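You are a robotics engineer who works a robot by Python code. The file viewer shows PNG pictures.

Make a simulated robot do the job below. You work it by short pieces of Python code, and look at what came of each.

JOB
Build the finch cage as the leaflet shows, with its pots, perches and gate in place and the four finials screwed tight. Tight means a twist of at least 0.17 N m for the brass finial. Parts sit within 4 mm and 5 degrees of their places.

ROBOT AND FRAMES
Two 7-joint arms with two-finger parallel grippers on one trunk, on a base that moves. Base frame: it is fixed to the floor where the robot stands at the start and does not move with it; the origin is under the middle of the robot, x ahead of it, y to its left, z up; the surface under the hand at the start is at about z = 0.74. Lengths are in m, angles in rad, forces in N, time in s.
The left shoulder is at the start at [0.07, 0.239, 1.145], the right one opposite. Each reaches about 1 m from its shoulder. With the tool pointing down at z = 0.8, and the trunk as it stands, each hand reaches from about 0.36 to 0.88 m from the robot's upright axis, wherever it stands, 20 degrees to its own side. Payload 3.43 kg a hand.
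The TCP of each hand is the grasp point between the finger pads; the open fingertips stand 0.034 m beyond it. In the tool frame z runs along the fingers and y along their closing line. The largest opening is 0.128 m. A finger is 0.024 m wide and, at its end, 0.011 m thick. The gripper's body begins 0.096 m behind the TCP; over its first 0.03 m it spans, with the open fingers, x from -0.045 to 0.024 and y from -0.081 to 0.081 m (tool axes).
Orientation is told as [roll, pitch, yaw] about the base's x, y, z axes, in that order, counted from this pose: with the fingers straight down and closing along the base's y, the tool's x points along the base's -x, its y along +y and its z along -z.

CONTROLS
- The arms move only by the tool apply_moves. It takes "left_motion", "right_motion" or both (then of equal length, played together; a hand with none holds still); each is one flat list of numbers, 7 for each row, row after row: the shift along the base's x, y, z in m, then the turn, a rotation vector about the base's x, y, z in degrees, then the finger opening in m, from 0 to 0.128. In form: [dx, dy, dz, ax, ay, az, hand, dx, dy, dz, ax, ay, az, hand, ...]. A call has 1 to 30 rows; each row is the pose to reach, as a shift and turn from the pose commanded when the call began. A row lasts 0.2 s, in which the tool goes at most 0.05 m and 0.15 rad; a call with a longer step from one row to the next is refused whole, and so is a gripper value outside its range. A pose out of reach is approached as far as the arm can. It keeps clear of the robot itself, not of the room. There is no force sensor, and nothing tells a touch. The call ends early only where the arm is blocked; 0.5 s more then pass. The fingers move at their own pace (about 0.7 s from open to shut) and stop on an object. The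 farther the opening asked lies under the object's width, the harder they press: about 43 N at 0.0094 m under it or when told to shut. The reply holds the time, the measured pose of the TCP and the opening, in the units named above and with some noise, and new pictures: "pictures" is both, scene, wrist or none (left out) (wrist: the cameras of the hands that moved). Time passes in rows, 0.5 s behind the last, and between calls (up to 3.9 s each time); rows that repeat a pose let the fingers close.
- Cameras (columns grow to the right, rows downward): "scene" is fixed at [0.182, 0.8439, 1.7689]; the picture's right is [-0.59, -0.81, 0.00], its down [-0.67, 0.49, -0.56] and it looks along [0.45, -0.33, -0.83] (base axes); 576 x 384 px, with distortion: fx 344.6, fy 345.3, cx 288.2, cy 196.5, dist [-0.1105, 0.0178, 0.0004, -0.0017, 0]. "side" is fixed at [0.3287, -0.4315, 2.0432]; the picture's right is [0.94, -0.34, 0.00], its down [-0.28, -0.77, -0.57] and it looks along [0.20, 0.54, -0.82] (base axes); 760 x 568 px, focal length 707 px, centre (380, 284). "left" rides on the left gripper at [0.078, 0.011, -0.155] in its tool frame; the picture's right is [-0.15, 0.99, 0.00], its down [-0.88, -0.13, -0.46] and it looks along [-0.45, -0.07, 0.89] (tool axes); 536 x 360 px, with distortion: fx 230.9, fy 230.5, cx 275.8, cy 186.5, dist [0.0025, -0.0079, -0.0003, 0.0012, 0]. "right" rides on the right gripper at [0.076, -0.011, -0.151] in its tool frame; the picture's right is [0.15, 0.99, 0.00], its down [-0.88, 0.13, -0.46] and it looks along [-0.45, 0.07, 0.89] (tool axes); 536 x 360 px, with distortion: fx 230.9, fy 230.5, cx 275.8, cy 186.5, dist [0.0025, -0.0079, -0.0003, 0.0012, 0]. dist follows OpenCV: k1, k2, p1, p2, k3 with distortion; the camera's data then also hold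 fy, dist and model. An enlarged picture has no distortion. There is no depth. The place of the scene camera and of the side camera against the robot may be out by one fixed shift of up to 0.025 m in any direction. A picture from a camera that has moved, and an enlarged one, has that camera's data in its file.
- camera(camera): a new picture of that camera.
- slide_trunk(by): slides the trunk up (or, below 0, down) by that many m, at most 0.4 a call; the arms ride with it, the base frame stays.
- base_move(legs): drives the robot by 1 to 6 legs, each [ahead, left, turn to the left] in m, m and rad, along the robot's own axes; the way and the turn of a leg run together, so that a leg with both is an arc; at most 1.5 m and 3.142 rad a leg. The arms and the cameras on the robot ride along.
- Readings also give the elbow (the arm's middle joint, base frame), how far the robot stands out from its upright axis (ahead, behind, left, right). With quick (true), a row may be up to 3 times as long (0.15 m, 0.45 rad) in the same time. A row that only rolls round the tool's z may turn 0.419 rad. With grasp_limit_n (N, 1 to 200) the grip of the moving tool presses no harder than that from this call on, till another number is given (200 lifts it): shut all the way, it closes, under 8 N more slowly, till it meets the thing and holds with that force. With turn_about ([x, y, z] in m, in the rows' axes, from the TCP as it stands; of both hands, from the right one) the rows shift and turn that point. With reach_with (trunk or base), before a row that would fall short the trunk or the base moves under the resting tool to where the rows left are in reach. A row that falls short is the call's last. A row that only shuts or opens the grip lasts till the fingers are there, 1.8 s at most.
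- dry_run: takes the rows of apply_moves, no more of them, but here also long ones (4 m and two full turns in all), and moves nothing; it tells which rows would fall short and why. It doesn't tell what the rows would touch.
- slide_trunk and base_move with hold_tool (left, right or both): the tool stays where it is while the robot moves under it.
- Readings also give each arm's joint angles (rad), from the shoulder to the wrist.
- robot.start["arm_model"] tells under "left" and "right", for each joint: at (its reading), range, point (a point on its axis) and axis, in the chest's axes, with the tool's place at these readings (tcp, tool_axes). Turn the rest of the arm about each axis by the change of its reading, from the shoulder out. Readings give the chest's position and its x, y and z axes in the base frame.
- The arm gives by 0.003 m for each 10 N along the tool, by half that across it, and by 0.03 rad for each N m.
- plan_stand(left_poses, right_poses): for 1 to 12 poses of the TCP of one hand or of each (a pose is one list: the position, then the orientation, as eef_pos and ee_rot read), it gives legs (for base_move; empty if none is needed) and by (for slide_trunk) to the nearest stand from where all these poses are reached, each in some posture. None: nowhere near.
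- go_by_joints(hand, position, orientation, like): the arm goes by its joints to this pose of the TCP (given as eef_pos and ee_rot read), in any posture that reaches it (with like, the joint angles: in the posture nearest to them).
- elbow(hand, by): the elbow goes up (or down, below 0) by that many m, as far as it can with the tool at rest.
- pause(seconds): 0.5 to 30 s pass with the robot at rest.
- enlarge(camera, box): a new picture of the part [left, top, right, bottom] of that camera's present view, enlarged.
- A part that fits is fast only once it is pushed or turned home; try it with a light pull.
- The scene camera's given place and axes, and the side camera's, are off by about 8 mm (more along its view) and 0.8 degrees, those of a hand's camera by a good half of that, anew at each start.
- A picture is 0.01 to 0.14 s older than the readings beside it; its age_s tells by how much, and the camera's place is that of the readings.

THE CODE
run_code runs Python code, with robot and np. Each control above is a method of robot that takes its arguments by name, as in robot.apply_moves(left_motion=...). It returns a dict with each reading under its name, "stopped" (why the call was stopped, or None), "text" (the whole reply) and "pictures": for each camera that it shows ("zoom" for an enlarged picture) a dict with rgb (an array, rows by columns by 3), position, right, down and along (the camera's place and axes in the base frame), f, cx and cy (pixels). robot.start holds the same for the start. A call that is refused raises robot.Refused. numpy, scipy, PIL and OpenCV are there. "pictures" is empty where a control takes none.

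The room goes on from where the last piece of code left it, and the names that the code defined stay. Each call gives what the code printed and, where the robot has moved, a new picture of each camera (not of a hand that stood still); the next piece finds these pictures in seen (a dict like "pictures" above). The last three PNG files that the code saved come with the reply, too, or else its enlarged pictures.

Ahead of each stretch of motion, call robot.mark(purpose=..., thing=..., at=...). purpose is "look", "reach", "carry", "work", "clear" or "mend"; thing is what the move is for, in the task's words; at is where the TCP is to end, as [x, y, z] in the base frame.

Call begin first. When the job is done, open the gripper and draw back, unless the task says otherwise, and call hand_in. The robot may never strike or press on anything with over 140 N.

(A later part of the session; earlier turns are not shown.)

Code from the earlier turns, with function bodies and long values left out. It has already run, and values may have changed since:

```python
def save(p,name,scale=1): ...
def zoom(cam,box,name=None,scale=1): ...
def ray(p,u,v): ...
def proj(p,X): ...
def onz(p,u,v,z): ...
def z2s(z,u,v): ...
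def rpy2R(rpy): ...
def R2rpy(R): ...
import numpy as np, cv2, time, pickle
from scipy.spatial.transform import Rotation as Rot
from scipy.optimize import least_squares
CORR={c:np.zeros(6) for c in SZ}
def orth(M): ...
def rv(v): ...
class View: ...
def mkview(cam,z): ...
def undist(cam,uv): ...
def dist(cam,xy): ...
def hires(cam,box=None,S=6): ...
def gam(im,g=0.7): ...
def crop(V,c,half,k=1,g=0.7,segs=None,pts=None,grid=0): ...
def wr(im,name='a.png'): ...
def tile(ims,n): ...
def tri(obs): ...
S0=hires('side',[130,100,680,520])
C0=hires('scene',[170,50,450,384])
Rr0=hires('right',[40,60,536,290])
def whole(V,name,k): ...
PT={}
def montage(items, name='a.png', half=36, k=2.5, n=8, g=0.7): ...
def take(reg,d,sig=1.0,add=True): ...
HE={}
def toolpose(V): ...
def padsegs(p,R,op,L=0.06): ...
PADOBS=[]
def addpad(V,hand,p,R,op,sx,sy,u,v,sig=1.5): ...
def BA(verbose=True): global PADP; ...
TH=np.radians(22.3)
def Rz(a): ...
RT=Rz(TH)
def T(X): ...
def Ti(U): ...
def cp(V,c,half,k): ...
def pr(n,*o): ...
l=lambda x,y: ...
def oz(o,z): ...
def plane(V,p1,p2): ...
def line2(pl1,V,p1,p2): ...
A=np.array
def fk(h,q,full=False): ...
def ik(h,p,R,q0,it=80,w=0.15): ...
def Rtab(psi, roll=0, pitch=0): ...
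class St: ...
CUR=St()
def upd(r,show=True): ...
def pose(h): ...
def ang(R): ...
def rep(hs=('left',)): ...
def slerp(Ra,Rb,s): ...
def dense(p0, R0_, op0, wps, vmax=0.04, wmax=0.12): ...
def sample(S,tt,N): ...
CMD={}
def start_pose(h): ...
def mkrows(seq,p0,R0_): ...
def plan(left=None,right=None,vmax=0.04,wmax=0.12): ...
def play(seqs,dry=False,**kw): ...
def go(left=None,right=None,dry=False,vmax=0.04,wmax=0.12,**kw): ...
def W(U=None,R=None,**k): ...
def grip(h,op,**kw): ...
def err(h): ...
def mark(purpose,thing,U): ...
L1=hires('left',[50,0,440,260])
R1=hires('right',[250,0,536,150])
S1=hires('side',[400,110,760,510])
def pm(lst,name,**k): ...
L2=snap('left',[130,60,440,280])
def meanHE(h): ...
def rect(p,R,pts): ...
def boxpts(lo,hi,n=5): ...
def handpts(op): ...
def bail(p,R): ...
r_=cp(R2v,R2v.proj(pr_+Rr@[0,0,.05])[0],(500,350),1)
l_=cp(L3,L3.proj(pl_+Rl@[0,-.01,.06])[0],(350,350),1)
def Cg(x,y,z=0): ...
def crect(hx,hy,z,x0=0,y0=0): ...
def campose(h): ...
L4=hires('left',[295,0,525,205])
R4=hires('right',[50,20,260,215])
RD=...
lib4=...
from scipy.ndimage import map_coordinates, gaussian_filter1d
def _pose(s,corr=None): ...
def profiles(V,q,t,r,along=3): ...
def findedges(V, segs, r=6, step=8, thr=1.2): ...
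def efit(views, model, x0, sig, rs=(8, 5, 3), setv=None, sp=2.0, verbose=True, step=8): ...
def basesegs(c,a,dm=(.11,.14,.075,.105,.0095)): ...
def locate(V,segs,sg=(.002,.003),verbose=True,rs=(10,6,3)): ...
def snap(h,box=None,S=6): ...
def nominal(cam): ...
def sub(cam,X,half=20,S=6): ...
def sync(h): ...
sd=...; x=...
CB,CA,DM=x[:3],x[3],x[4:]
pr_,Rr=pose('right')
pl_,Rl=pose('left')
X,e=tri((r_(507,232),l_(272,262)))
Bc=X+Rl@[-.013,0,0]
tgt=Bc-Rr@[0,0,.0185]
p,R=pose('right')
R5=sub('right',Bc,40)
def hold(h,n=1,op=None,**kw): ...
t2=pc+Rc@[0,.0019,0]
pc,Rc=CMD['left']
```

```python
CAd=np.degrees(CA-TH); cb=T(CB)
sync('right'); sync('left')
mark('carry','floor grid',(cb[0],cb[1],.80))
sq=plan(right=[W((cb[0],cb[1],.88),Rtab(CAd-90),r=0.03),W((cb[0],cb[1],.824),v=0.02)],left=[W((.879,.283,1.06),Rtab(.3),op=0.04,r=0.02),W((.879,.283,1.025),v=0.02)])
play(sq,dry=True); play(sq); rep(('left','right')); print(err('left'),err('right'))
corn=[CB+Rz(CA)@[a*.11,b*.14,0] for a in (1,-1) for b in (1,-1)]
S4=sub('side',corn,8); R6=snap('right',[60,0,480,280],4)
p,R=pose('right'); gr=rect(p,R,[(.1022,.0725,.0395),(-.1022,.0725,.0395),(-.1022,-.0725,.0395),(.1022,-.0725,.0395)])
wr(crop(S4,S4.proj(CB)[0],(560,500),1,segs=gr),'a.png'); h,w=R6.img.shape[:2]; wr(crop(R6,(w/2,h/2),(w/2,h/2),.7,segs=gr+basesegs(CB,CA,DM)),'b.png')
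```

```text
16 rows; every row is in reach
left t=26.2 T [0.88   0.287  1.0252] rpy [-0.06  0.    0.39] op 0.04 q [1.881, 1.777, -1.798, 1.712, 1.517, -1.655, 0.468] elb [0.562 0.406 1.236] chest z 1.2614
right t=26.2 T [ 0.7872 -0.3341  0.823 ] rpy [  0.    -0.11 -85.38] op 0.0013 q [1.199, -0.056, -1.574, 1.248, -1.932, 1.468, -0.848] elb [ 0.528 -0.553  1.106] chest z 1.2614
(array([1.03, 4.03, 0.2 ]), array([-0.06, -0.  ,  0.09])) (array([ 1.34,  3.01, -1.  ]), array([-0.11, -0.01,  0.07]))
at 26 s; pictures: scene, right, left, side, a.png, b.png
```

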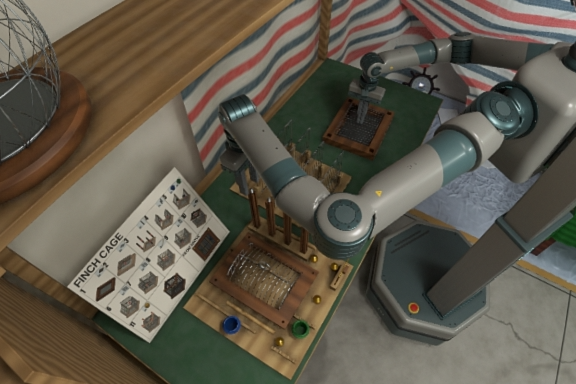

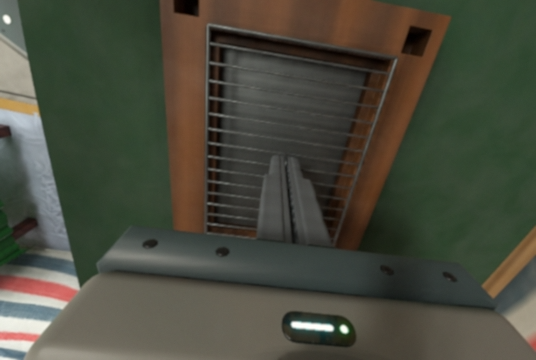

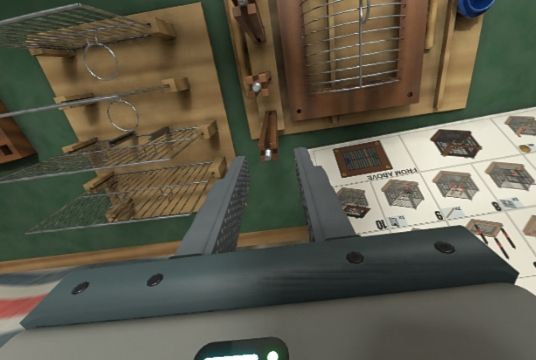

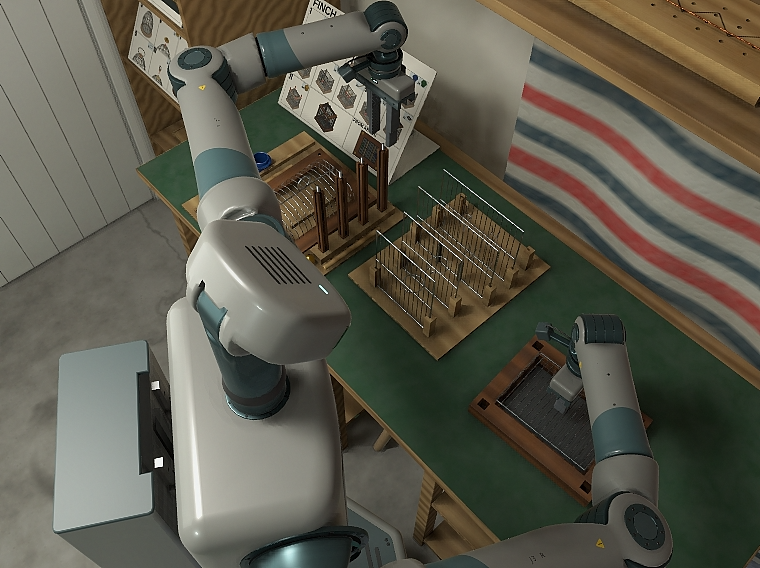

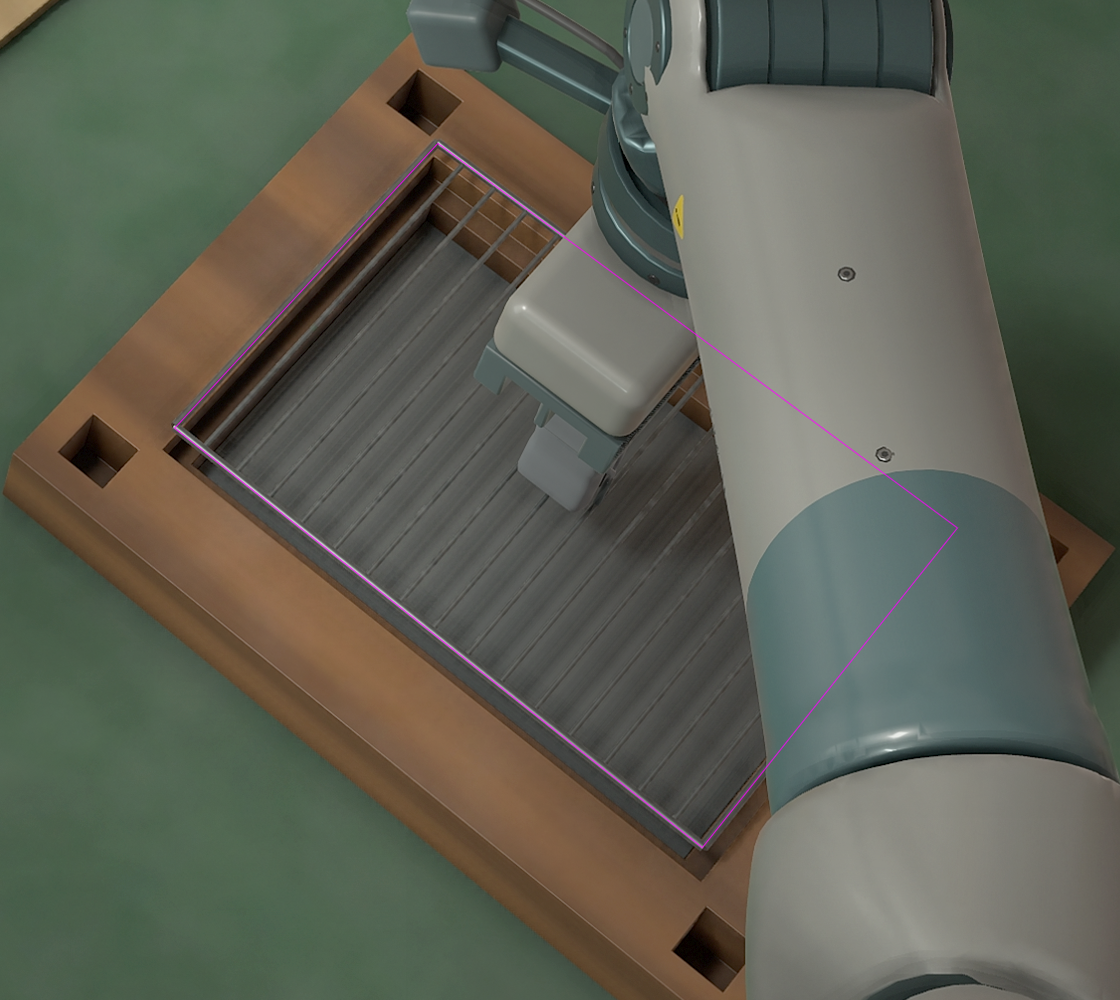

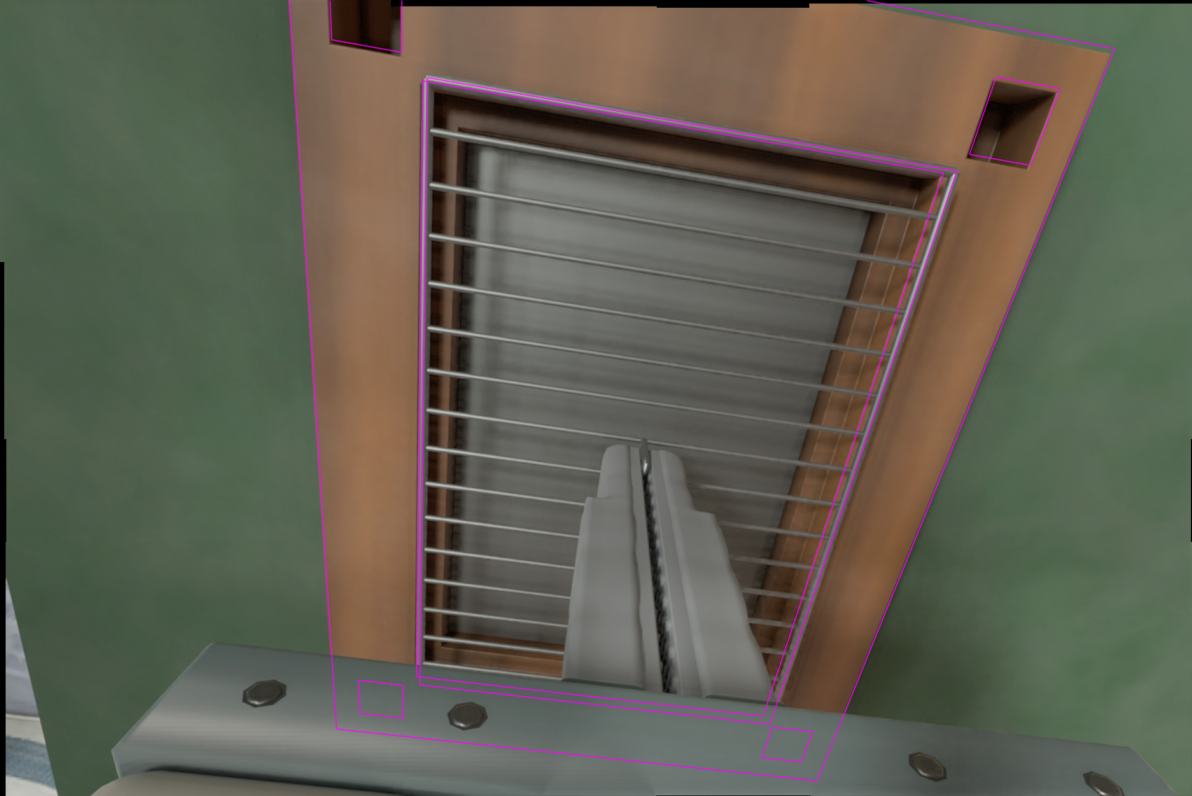

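```python
def shift(h,d,n=2,op=None,R=None,**kw):
    pc,Rc=CMD[h]; o=CUR.op[h] if op is None else op; R=Rc if R is None else R
    return play({h:[(pc+Ti(d)*(i+1)/n,slerp(Rc,R,(i+1)/n),o) for i in range(n)]},**kw)
def settle(h,U,R=None,tol=(.0005,.0005,.001),n=3,gain=1.0,verbose=True):
    # close the last millimetres on the readings
    for i in range(n):
        p,Rn=pose(h); e=np.array(U)-T(p); dR=np.eye(3) if R is None else R@Rn.T
        if (np.abs(e)<=tol).all() and np.linalg.norm(Rot.from_matrix(dR).as_rotvec())<0.003: break
        shift(h,e*gain,1 if np.abs(e).max()<.01 else 2,R=dR@CMD[h][1])
        if verbose: print('   settle',((T(pose(h)[0])-U)*1000).round(2))
CB_=CB
segs=[(Cg(.075,.105,-d),Cg(.075,.085,-d)) for d in (.014,)]+[(Cg(.067,.097,-.014),Cg(.067,.085,-.014))]
c_=S1.proj(Cg(.075,.105,-.01))[0]; wr(crop(S1,c_,80,4,segs=segs,g=0.55))
settle('right',(cb[0],cb[1]-.0007,.817),Rtab(CAd-90)); rep(('right',))
```

```text
settle [ 0.3  -0.94  0.7 ]
   settle [0.61 0.88 0.3 ]
   settle [0.05 0.03 0.3 ]
right t=28.3 T [ 0.7859 -0.3378  0.8173] rpy [  0.23   0.17 -85.84] op 0.0013 q [1.19, -0.045, -1.578, 1.255, -1.941, 1.456, -0.84] elb [ 0.528 -0.555  1.105] chest z 1.2613
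at 28 s; pictures: scene, right, side, a.png
```

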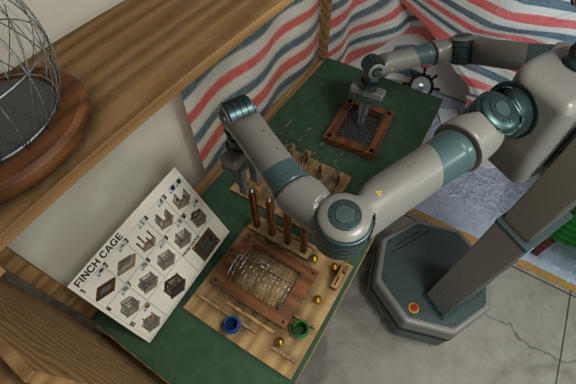

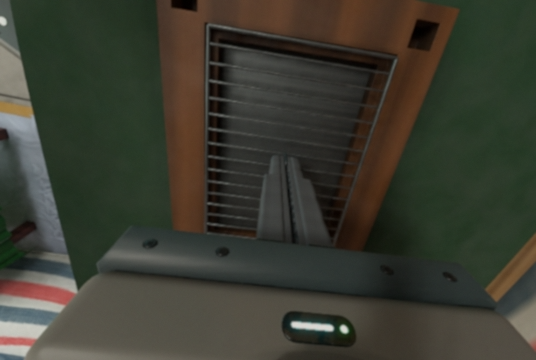

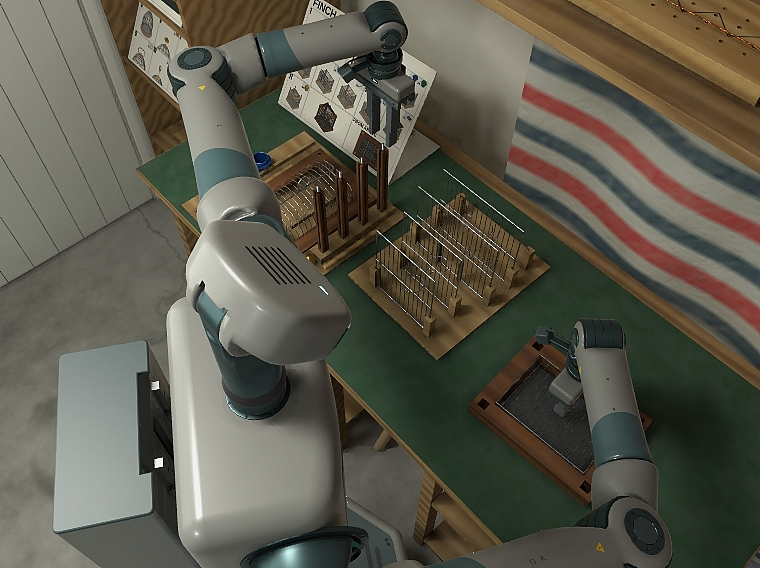

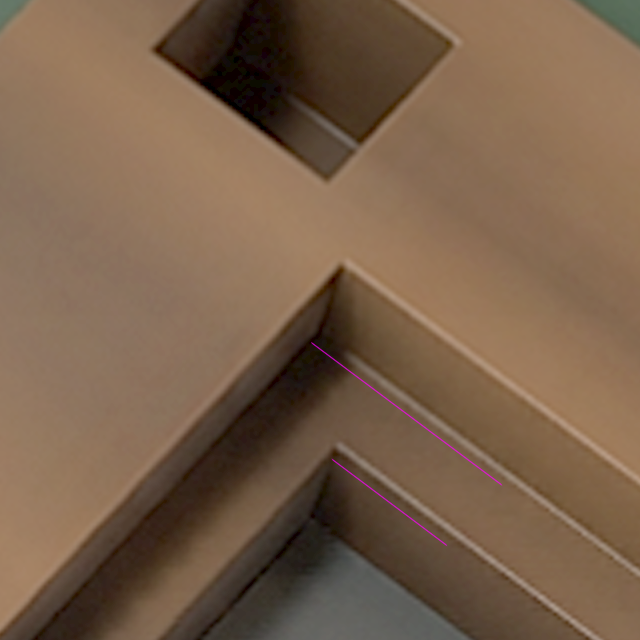

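```python
shift('right',(0,0,-.0162),3,R=Rz(np.radians(.3))@CMD['right'][1]); rep(('right',))
S5=sub('side',corn,4); p,R=pose('right'); R7=snap('right',[180,10,420,250],4)
gr=crect(.0725,.1022,-.0105)
h,w=R7.img.shape[:2]; wr(tile([crop(S5,S5.proj(CB)[0],(450,430),.9,segs=gr),crop(R7,(w/2,h/2),(w/2,h/2),.8)],2))
```

```text
right t=29.4 T [ 0.7841 -0.3383  0.8037] rpy [  0.17   0.   -85.38] op 0.0014 q [1.175, -0.052, -1.592, 1.225, -1.948, 1.436, -0.864] elb [ 0.525 -0.553  1.096] chest z 1.2616
at 29 s; pictures: scene, right, side, a.png
```

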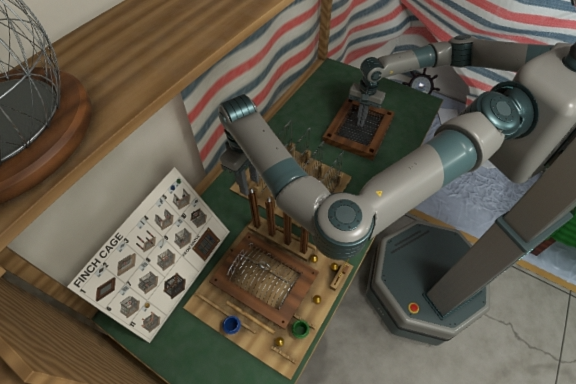

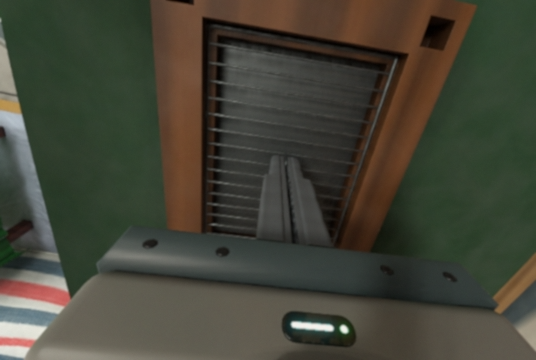

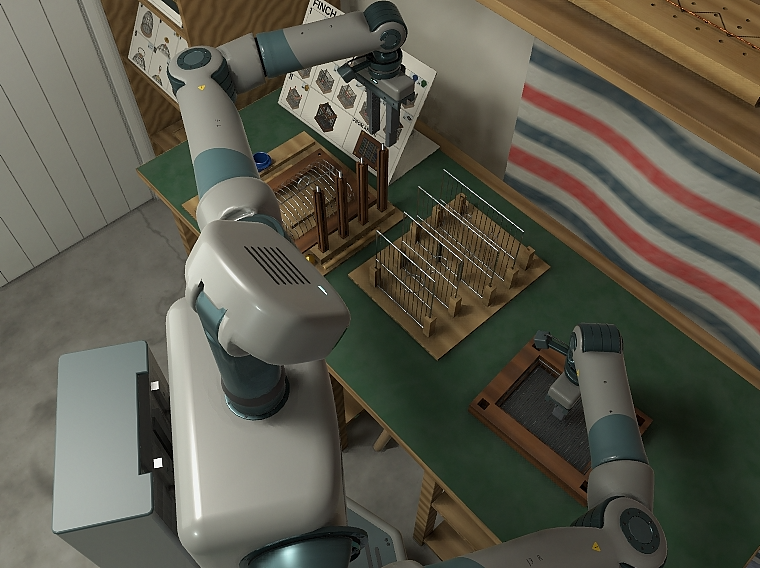

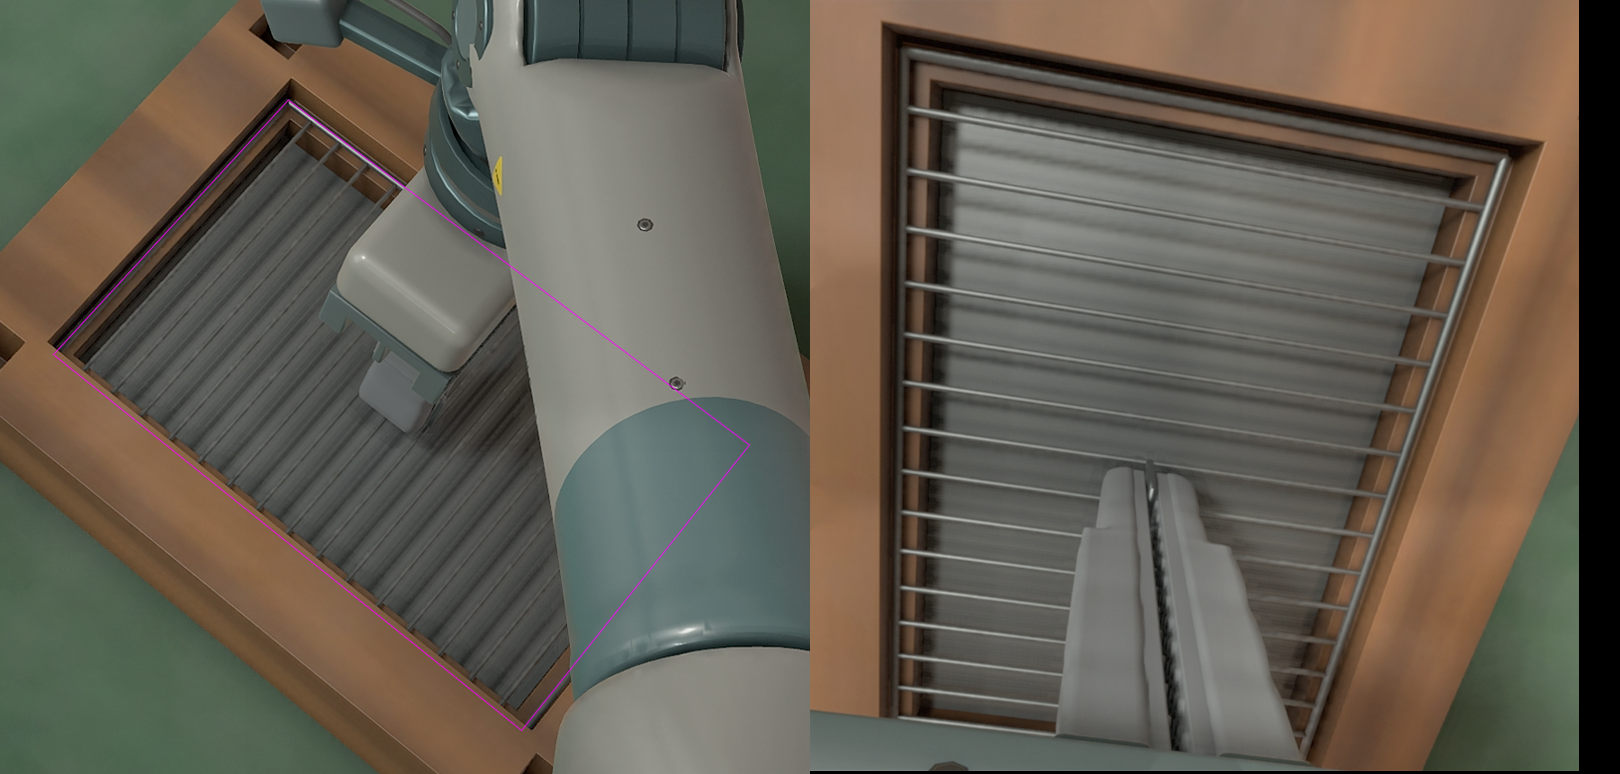

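```python
Cf=mkview('scene',zoom('scene',[330,0,576,200])); wr(gam(cv2.resize(Cf.img,None,fx=1.6,fy=1.6)))
for q in [(150,230),(200,235),(300,270),(400,325),(480,375)]: print(q,T(Cf.onz(*q,0)))
def Raim(az,el,up=True):
    az,el=np.radians([az,el]); z=A([np.cos(az)*np.cos(el),np.sin(az)*np.cos(el),np.sin(el)]); x=A([0,0,1.])-z[2]*z; x/=np.linalg.norm(x); x*=1 if up else -1
    return RT@np.stack([x,np.cross(z,x),z],1)
def chest(): return A(CUR.r['chest position']),orth(A(CUR.r['chest axes']).T)
def simq(h,seq,show=3):
    pc,Rc=chest(); q=A(CUR.r[h+'_joint angles']); out=[]
    for p,R,o in seq:
        q,e,m=ik(h,Rc.T@(p-pc),Rc.T@R,q,14,0.1); P=fk(h,q,True)[2]; out.append((q.round(2),round(e,4),T(pc+Rc@P[3]).round(2),T(pc+Rc@P[5]).round(2)))
    for o in out[::-1][::show][::-1]: print(*o)
PARK=dict(p=Ti([.62,-.64,.98]),R=Raim(62,-30))
sq=plan(right=[W((.78,-.345,.87),r=0.03,op=0.02),PARK]); simq('right',sq['right']); play(sq,dry=True)
```

```text
(150, 230) [ 1.007  -1.3223  0.    ]
(200, 235) [ 0.8058 -1.407   0.    ]
(300, 270) [ 0.3696 -1.4224  0.    ]
(400, 325) [-0.0476 -1.3279  0.    ]
(480, 375) [-0.3456 -1.2319  0.    ]
[ 1.21 -0.04 -1.61  1.24 -1.9   1.43 -0.86] 0.0 [ 0.53 -0.56  1.11] [ 0.78 -0.34  1.06]
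[ 1.3   0.22 -1.56  1.53 -1.73  1.34 -0.78] 0.0 [ 0.48 -0.66  1.15] [ 0.74 -0.45  1.12]
[ 1.23  0.55 -1.43  1.69 -1.54  1.17 -0.88] 0.0 [ 0.37 -0.76  1.14] [ 0.67 -0.59  1.13]
[ 1.1   0.82 -1.25  1.69 -1.22  1.07 -1.1 ] 0.0 [ 0.26 -0.8   1.13] [ 0.59 -0.73  1.12]
[ 0.96  0.96 -1.11  1.62 -0.91  1.08 -1.31] 0.0 [ 0.19 -0.81  1.12] [ 0.52 -0.82  1.1 ]
13 rows; every row is in reach
at 29 s; pictures: scene, side, a.png
```

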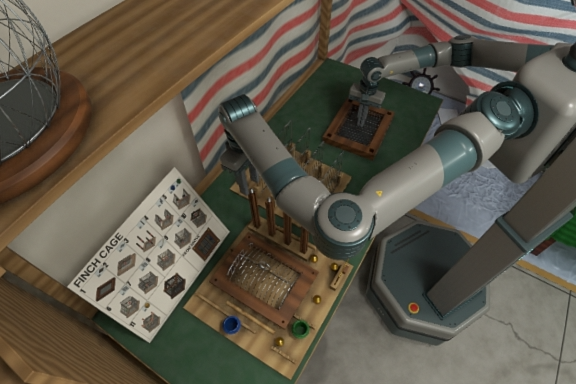

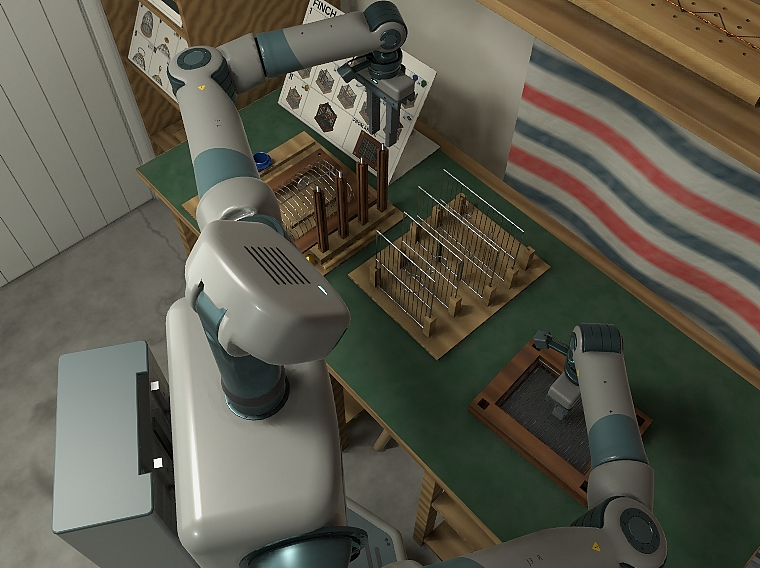

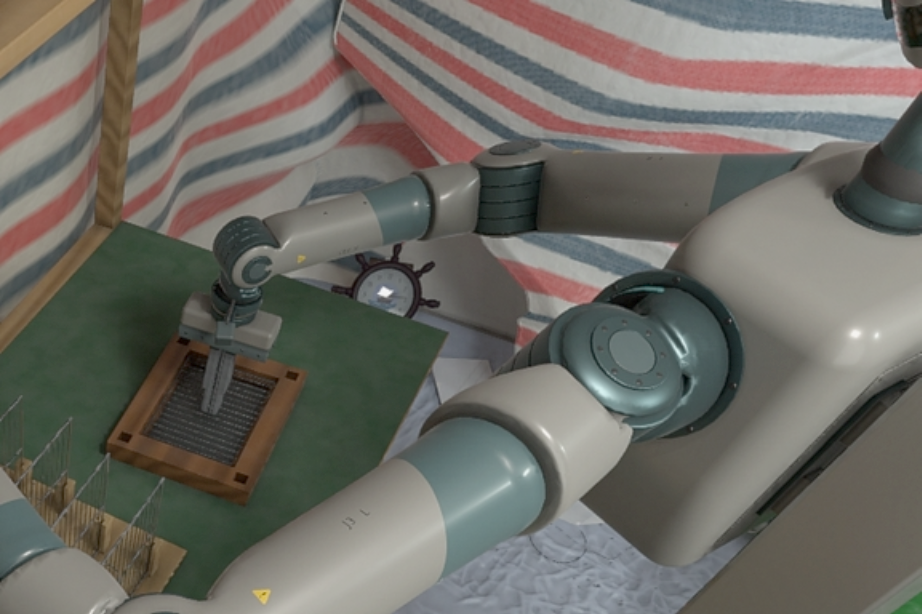

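```python
pc,Rc=CMD['right']; t2=pc+Ti([.0008,0,-.003])
play({'right':[(t2,Rc,0.0),(t2,Rc,0.0)]}); rep(('right',))
mark('clear','floor grid',T(PARK['p']))
grip('right',0.02)
go(right=[W((.785,-.34,.86),r=0.03,op=0.02),PARK]); rep(('left','right'))
S6=sub('side',corn,4); L5=snap('left',[215,0,330,190])
gr=crect(.0725,.1022,-.0105)
wr(crop(S6,S6.proj(CB)[0],(450,430),1,segs=gr),'a.png')
def postsegs(top,R,hw=.009,L=.21,stud=.02):
    # top = tip of the stud, R columns = post axes with z pointing down the post
    out=[]; cs=[(1,1),(1,-1),(-1,-1),(-1,1)]
    for i,(a,b) in enumerate(cs):
        a2,b2=cs[(i+1)%4]; out+=[(top+R@[a*hw,b*hw,stud],top+R@[a*hw,b*hw,stud+L]),(top+R@[a*hw,b*hw,stud],top+R@[a2*hw,b2*hw,stud]),(top+R@[a*hw,b*hw,stud+L],top+R@[a2*hw,b2*hw,stud+L])]
    return out
ps=postsegs(PT['p4'],Rtab(.3))
wr(tile([crop(L5,L5.proj(PT['p4'])[0]+[0,-280],(200,400),1,segs=ps,pts=[PT['p4'],PT['p3']]),crop(S0,S0.proj(PT['p4']-[0,0,.11])[0],(110,220),1.8,segs=ps),crop(C0,C0.proj(PT['p4']-[0,0,.11])[0],(70,140),2.8,segs=ps)],3),'b.png')
```

```text
right t=29.9 T [ 0.7842 -0.3383  0.8037] rpy [  0.06   0.   -85.38] op 0.0014 q [1.175, -0.056, -1.592, 1.218, -1.946, 1.436, -0.869] elb [ 0.525 -0.552  1.096] chest z 1.261
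left t=33.9 T [0.8813 0.2865 1.0245] rpy [-0.06  0.    0.39] op 0.04 q [1.909, 1.775, -1.817, 1.703, 1.515, -1.662, 0.461] elb [0.561 0.407 1.235] chest z 1.2597
right t=33.9 T [ 0.6213 -0.636   0.9833] rpy [  -0.34   59.82 -118.27] op 0.0197 q [0.824, 0.918, -0.869, 1.648, -1.045, 1.176, -1.204] elb [ 0.186 -0.798  1.085] chest z 1.2597
at 34 s; pictures: scene, right, side, a.png, b.png
```

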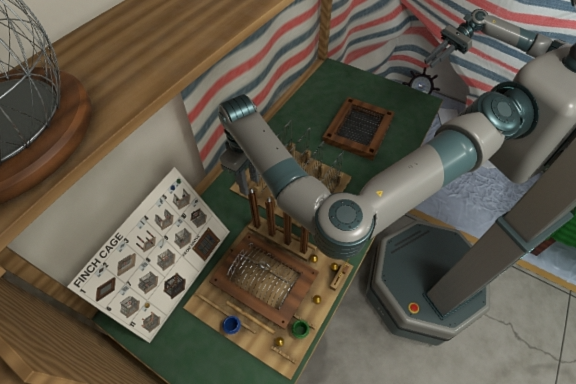

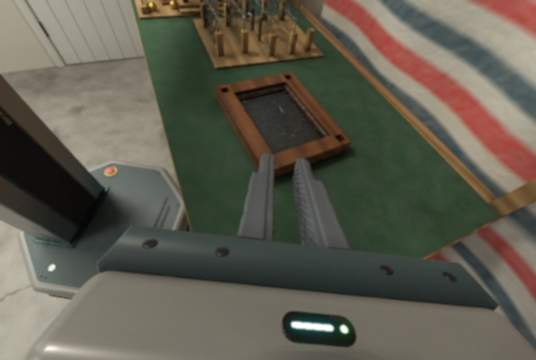

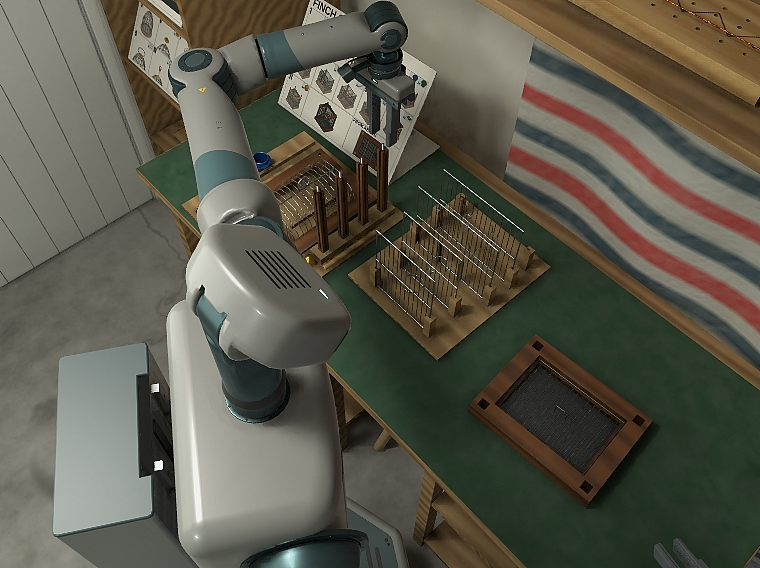

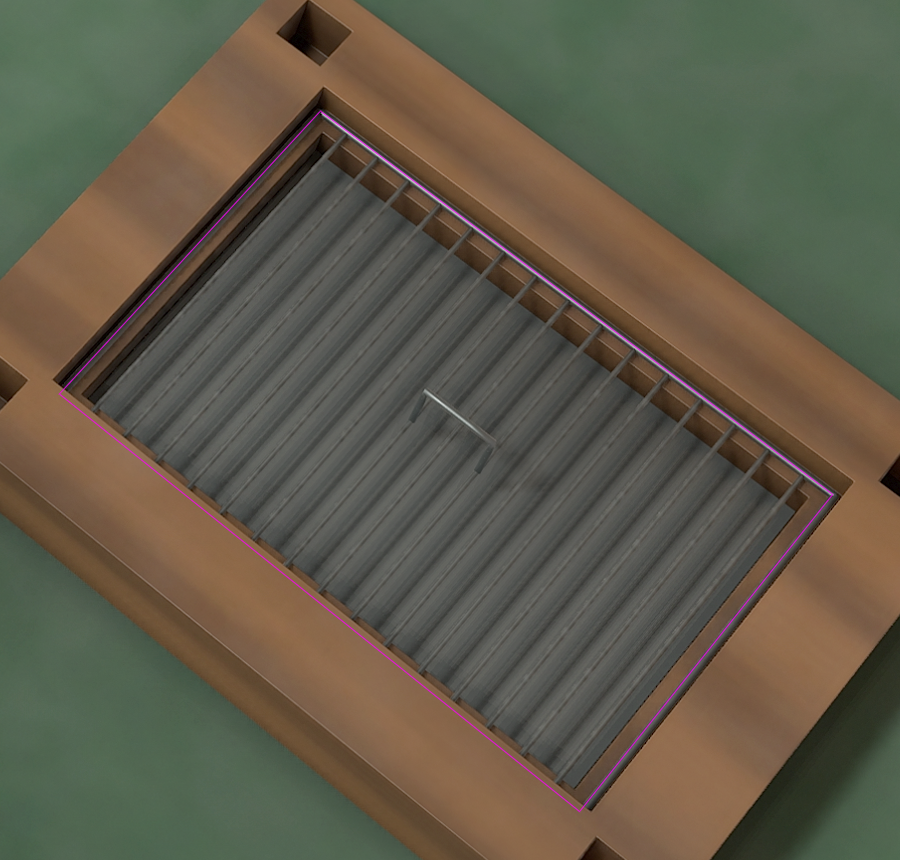

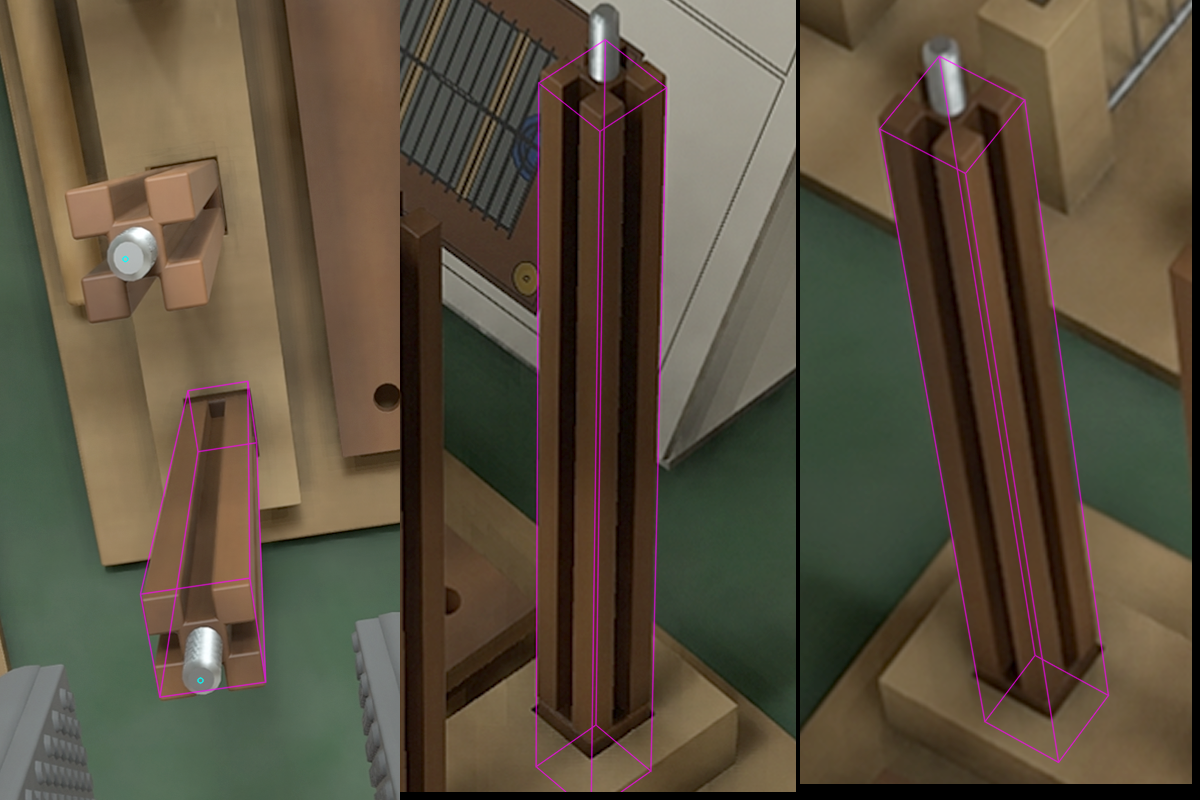

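```python
def fitpost(views,top,R,L=.19,hw=.009,free=(.002,.002,.001,.01,.01,.02),z0=.018):
    def model(x,V):
        Rm=rv(x[3:6])@R; t=top+x[:3]; pc=V.pose()[0]; out=[]
        cs=[A([a*x[6],b*x[6]]) for a,b in ((1,1),(1,-1),(-1,-1),(-1,1))]
        # the two silhouette edges
        mid=t+Rm[:,2]*.1; d=Rm.T@(mid-pc); an=[np.cross(d[:2],c+d[:2])/np.linalg.norm(c+d[:2]) for c in cs]
        for i in (np.argmin(an),np.argmax(an)): out.append((t+Rm@[*cs[i],z0+.003],t+Rm@[*cs[i],z0+L]))
        return out
    x,sd=efit(views,model,[0,0,0,0,0,0,hw],list(free)+[.0003],rs=(6,4,3)); return top+x[:3],rv(x[3:6])@R,x[6]
t4,R4p,hw=fitpost([S0,C0],PT['p4'],Rtab(.3)); print(T(t4),ang(R4p),hw)
sync('left'); mark('reach','post',(.8795,.2835,.903))
go(left=[W((.8795,.2837,.97),Rtab(.3),v=0.03,r=.01),W((.8795,.2837,.902),op=0.03,v=0.03)]); rep()
```

```text
efit n,med|e|,inl: [('side', 84, 0.12, 0.95), ('scene', 45, 0.16, 0.96)]
[0.8795 0.2834 0.9782] [0.0936 0.058  0.3407] 0.008791028562035088
left t=35.9 T [0.8746 0.2818 0.9031] rpy [0.17 0.06 0.39] op 0.0299 q [1.84, 1.745, -2.117, 1.676, 1.489, -1.297, 0.482] elb [0.569 0.402 1.235] chest z 1.2642
at 36 s; pictures: scene, left, side
```

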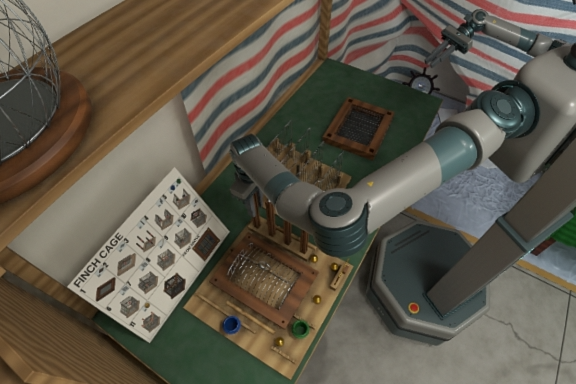

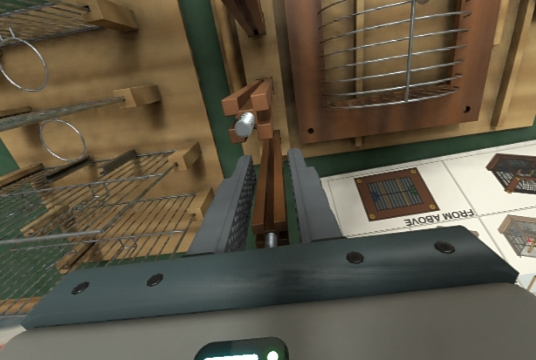

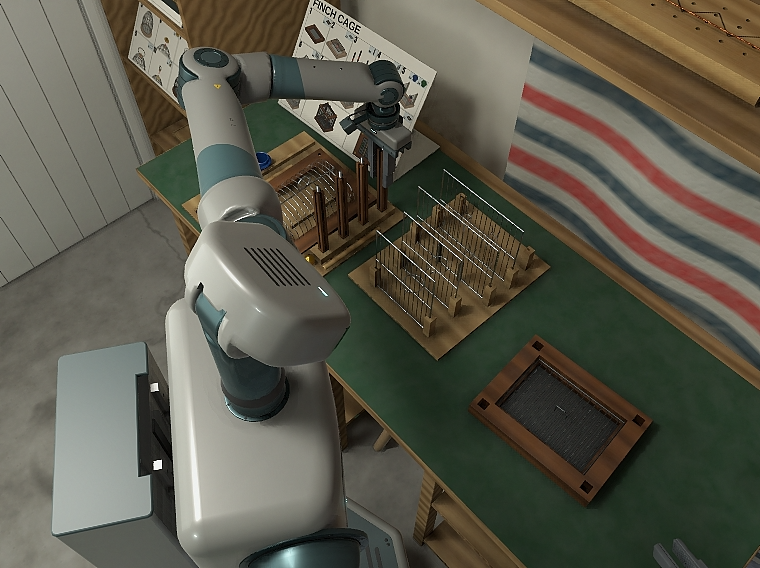

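```python
settle('left',(.8795,.2835,.903),tol=(.001,.0008,.002),n=2)
grip('left',0.0); rep()
mark('carry','post',(*T(PT['s1'])[:2],.93))
shift('left',(0,0,.045),3); rep()
p,R=pose('left'); foot=p+R@[0,0,.157]
S7=sub('side',[p,foot],14); L6=sub('left',[foot,p],25); C2=sub('scene',[foot,p],14)
ps=postsegs(p+R@[0,0,-.075],R,.0089,.213,.018)
wr(tile([crop(L6,L6.proj(foot)[0],(100,120),3,segs=ps),crop(S7,S7.proj(foot)[0],(60,90),4,segs=ps),crop(C2,C2.proj(foot)[0],(40,60),6,segs=ps)],3))
```

```text
settle [ 2.32 -0.55 -1.1 ]
   settle [ 0.2  -0.44 -0.1 ]
left t=37.7 T [0.8795 0.2836 0.9033] rpy [0.17 0.11 0.39] op 0.0174 q [1.836, 1.737, -2.115, 1.662, 1.497, -1.295, 0.473] elb [0.577 0.402 1.235] chest z 1.2642
left t=39.1 T [0.8805 0.2824 0.9475] rpy [0.17 0.11 0.39] op 0.0177 q [1.85, 1.761, -1.998, 1.691, 1.497, -1.428, 0.473] elb [0.565 0.403 1.235] chest z 1.2642
at 39 s; pictures: scene, left, side, a.png
```

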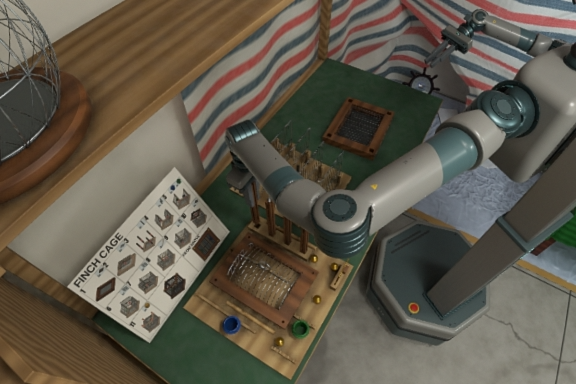

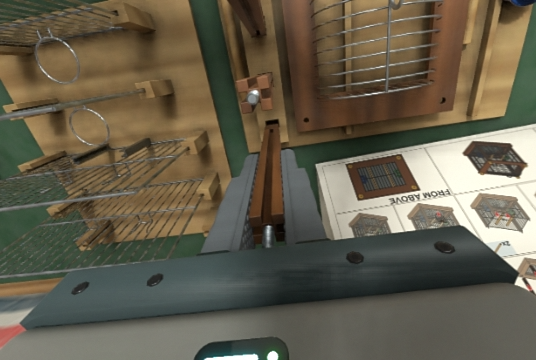

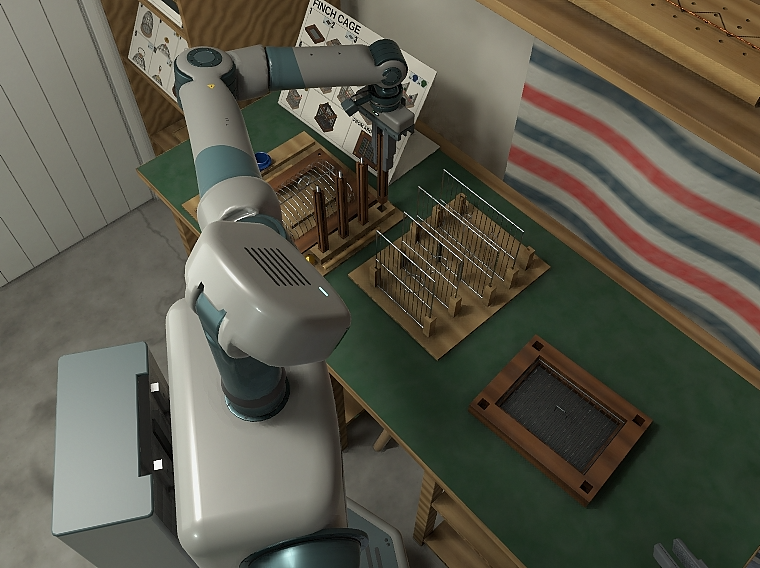

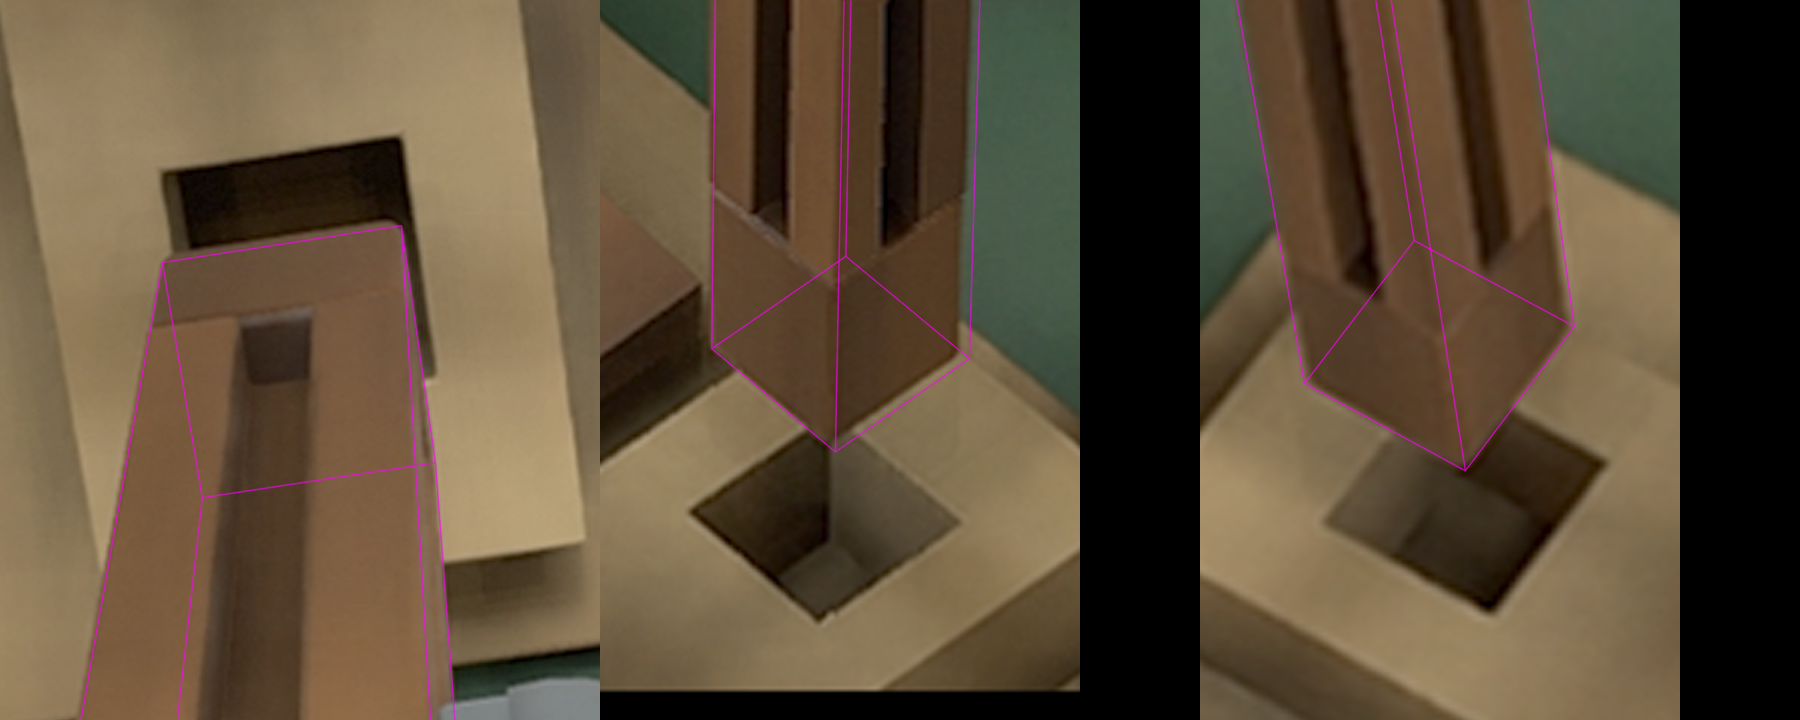

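```python
def Cg(x,y,z=0): return CB+Rz(CA)@[x,y,z]
SK={'FR':(.09,-.12),'FL':(.09,.12),'NR':(-.09,-.12),'NL':(-.09,.12)}
s=T(Cg(*SK['FR']))
sq=plan(left=[W((.88,.282,1.09),r=.035),W((.85,.17,1.108),r=.04),W((.85,-.10,1.108),r=.06),W((s[0],s[1],1.0),Rtab(CAd),r=.03),W((s[0],s[1],.936),v=.02)],vmax=.045)
play(sq,dry=True); play(sq); rep(); print(s)
def footviews(sk,hand='left',cams=('left','side','scene','right')):
    c=Cg(*sk); pts=[c+Rz(CA)@[a*.03,b*.03,z] for a in (1,-1) for b in (1,-1) for z in (0,.05)]
    return {cam:sub(cam,pts,2) for cam in cams}
FV=footviews(SK['FR'])
def showfoot(FV,sk,segs,name='a.png'):
    c=Cg(*sk,.008); ims=[]
    for cam,V in FV.items():
        k=np.linalg.norm(c-V.pose()[0])/V.f; half=.028/k; ims.append(crop(V,V.proj(c)[0],half,225/half,segs=segs,g=.6))
    wr(tile(ims,4),name)
p,R=pose('left'); showfoot(FV,SK['FR'],postsegs(p+R@[0,0,-.075],R,.0089,.213,.018)+crect(DM[4],DM[4],0,*SK['FR']))
```

```text
24 rows; every row is in reach
left t=45.3 T [ 0.8819 -0.449   0.9371] rpy [ 0.34 -0.06  4.69] op 0.0177 q [1.555, 0.274, -1.803, 1.199, 1.639, -1.346, 1.52] elb [ 0.801 -0.125  1.249] chest z 1.2634
[ 0.8851 -0.4496  0.7727]
at 45 s; pictures: scene, left, side, a.png
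```

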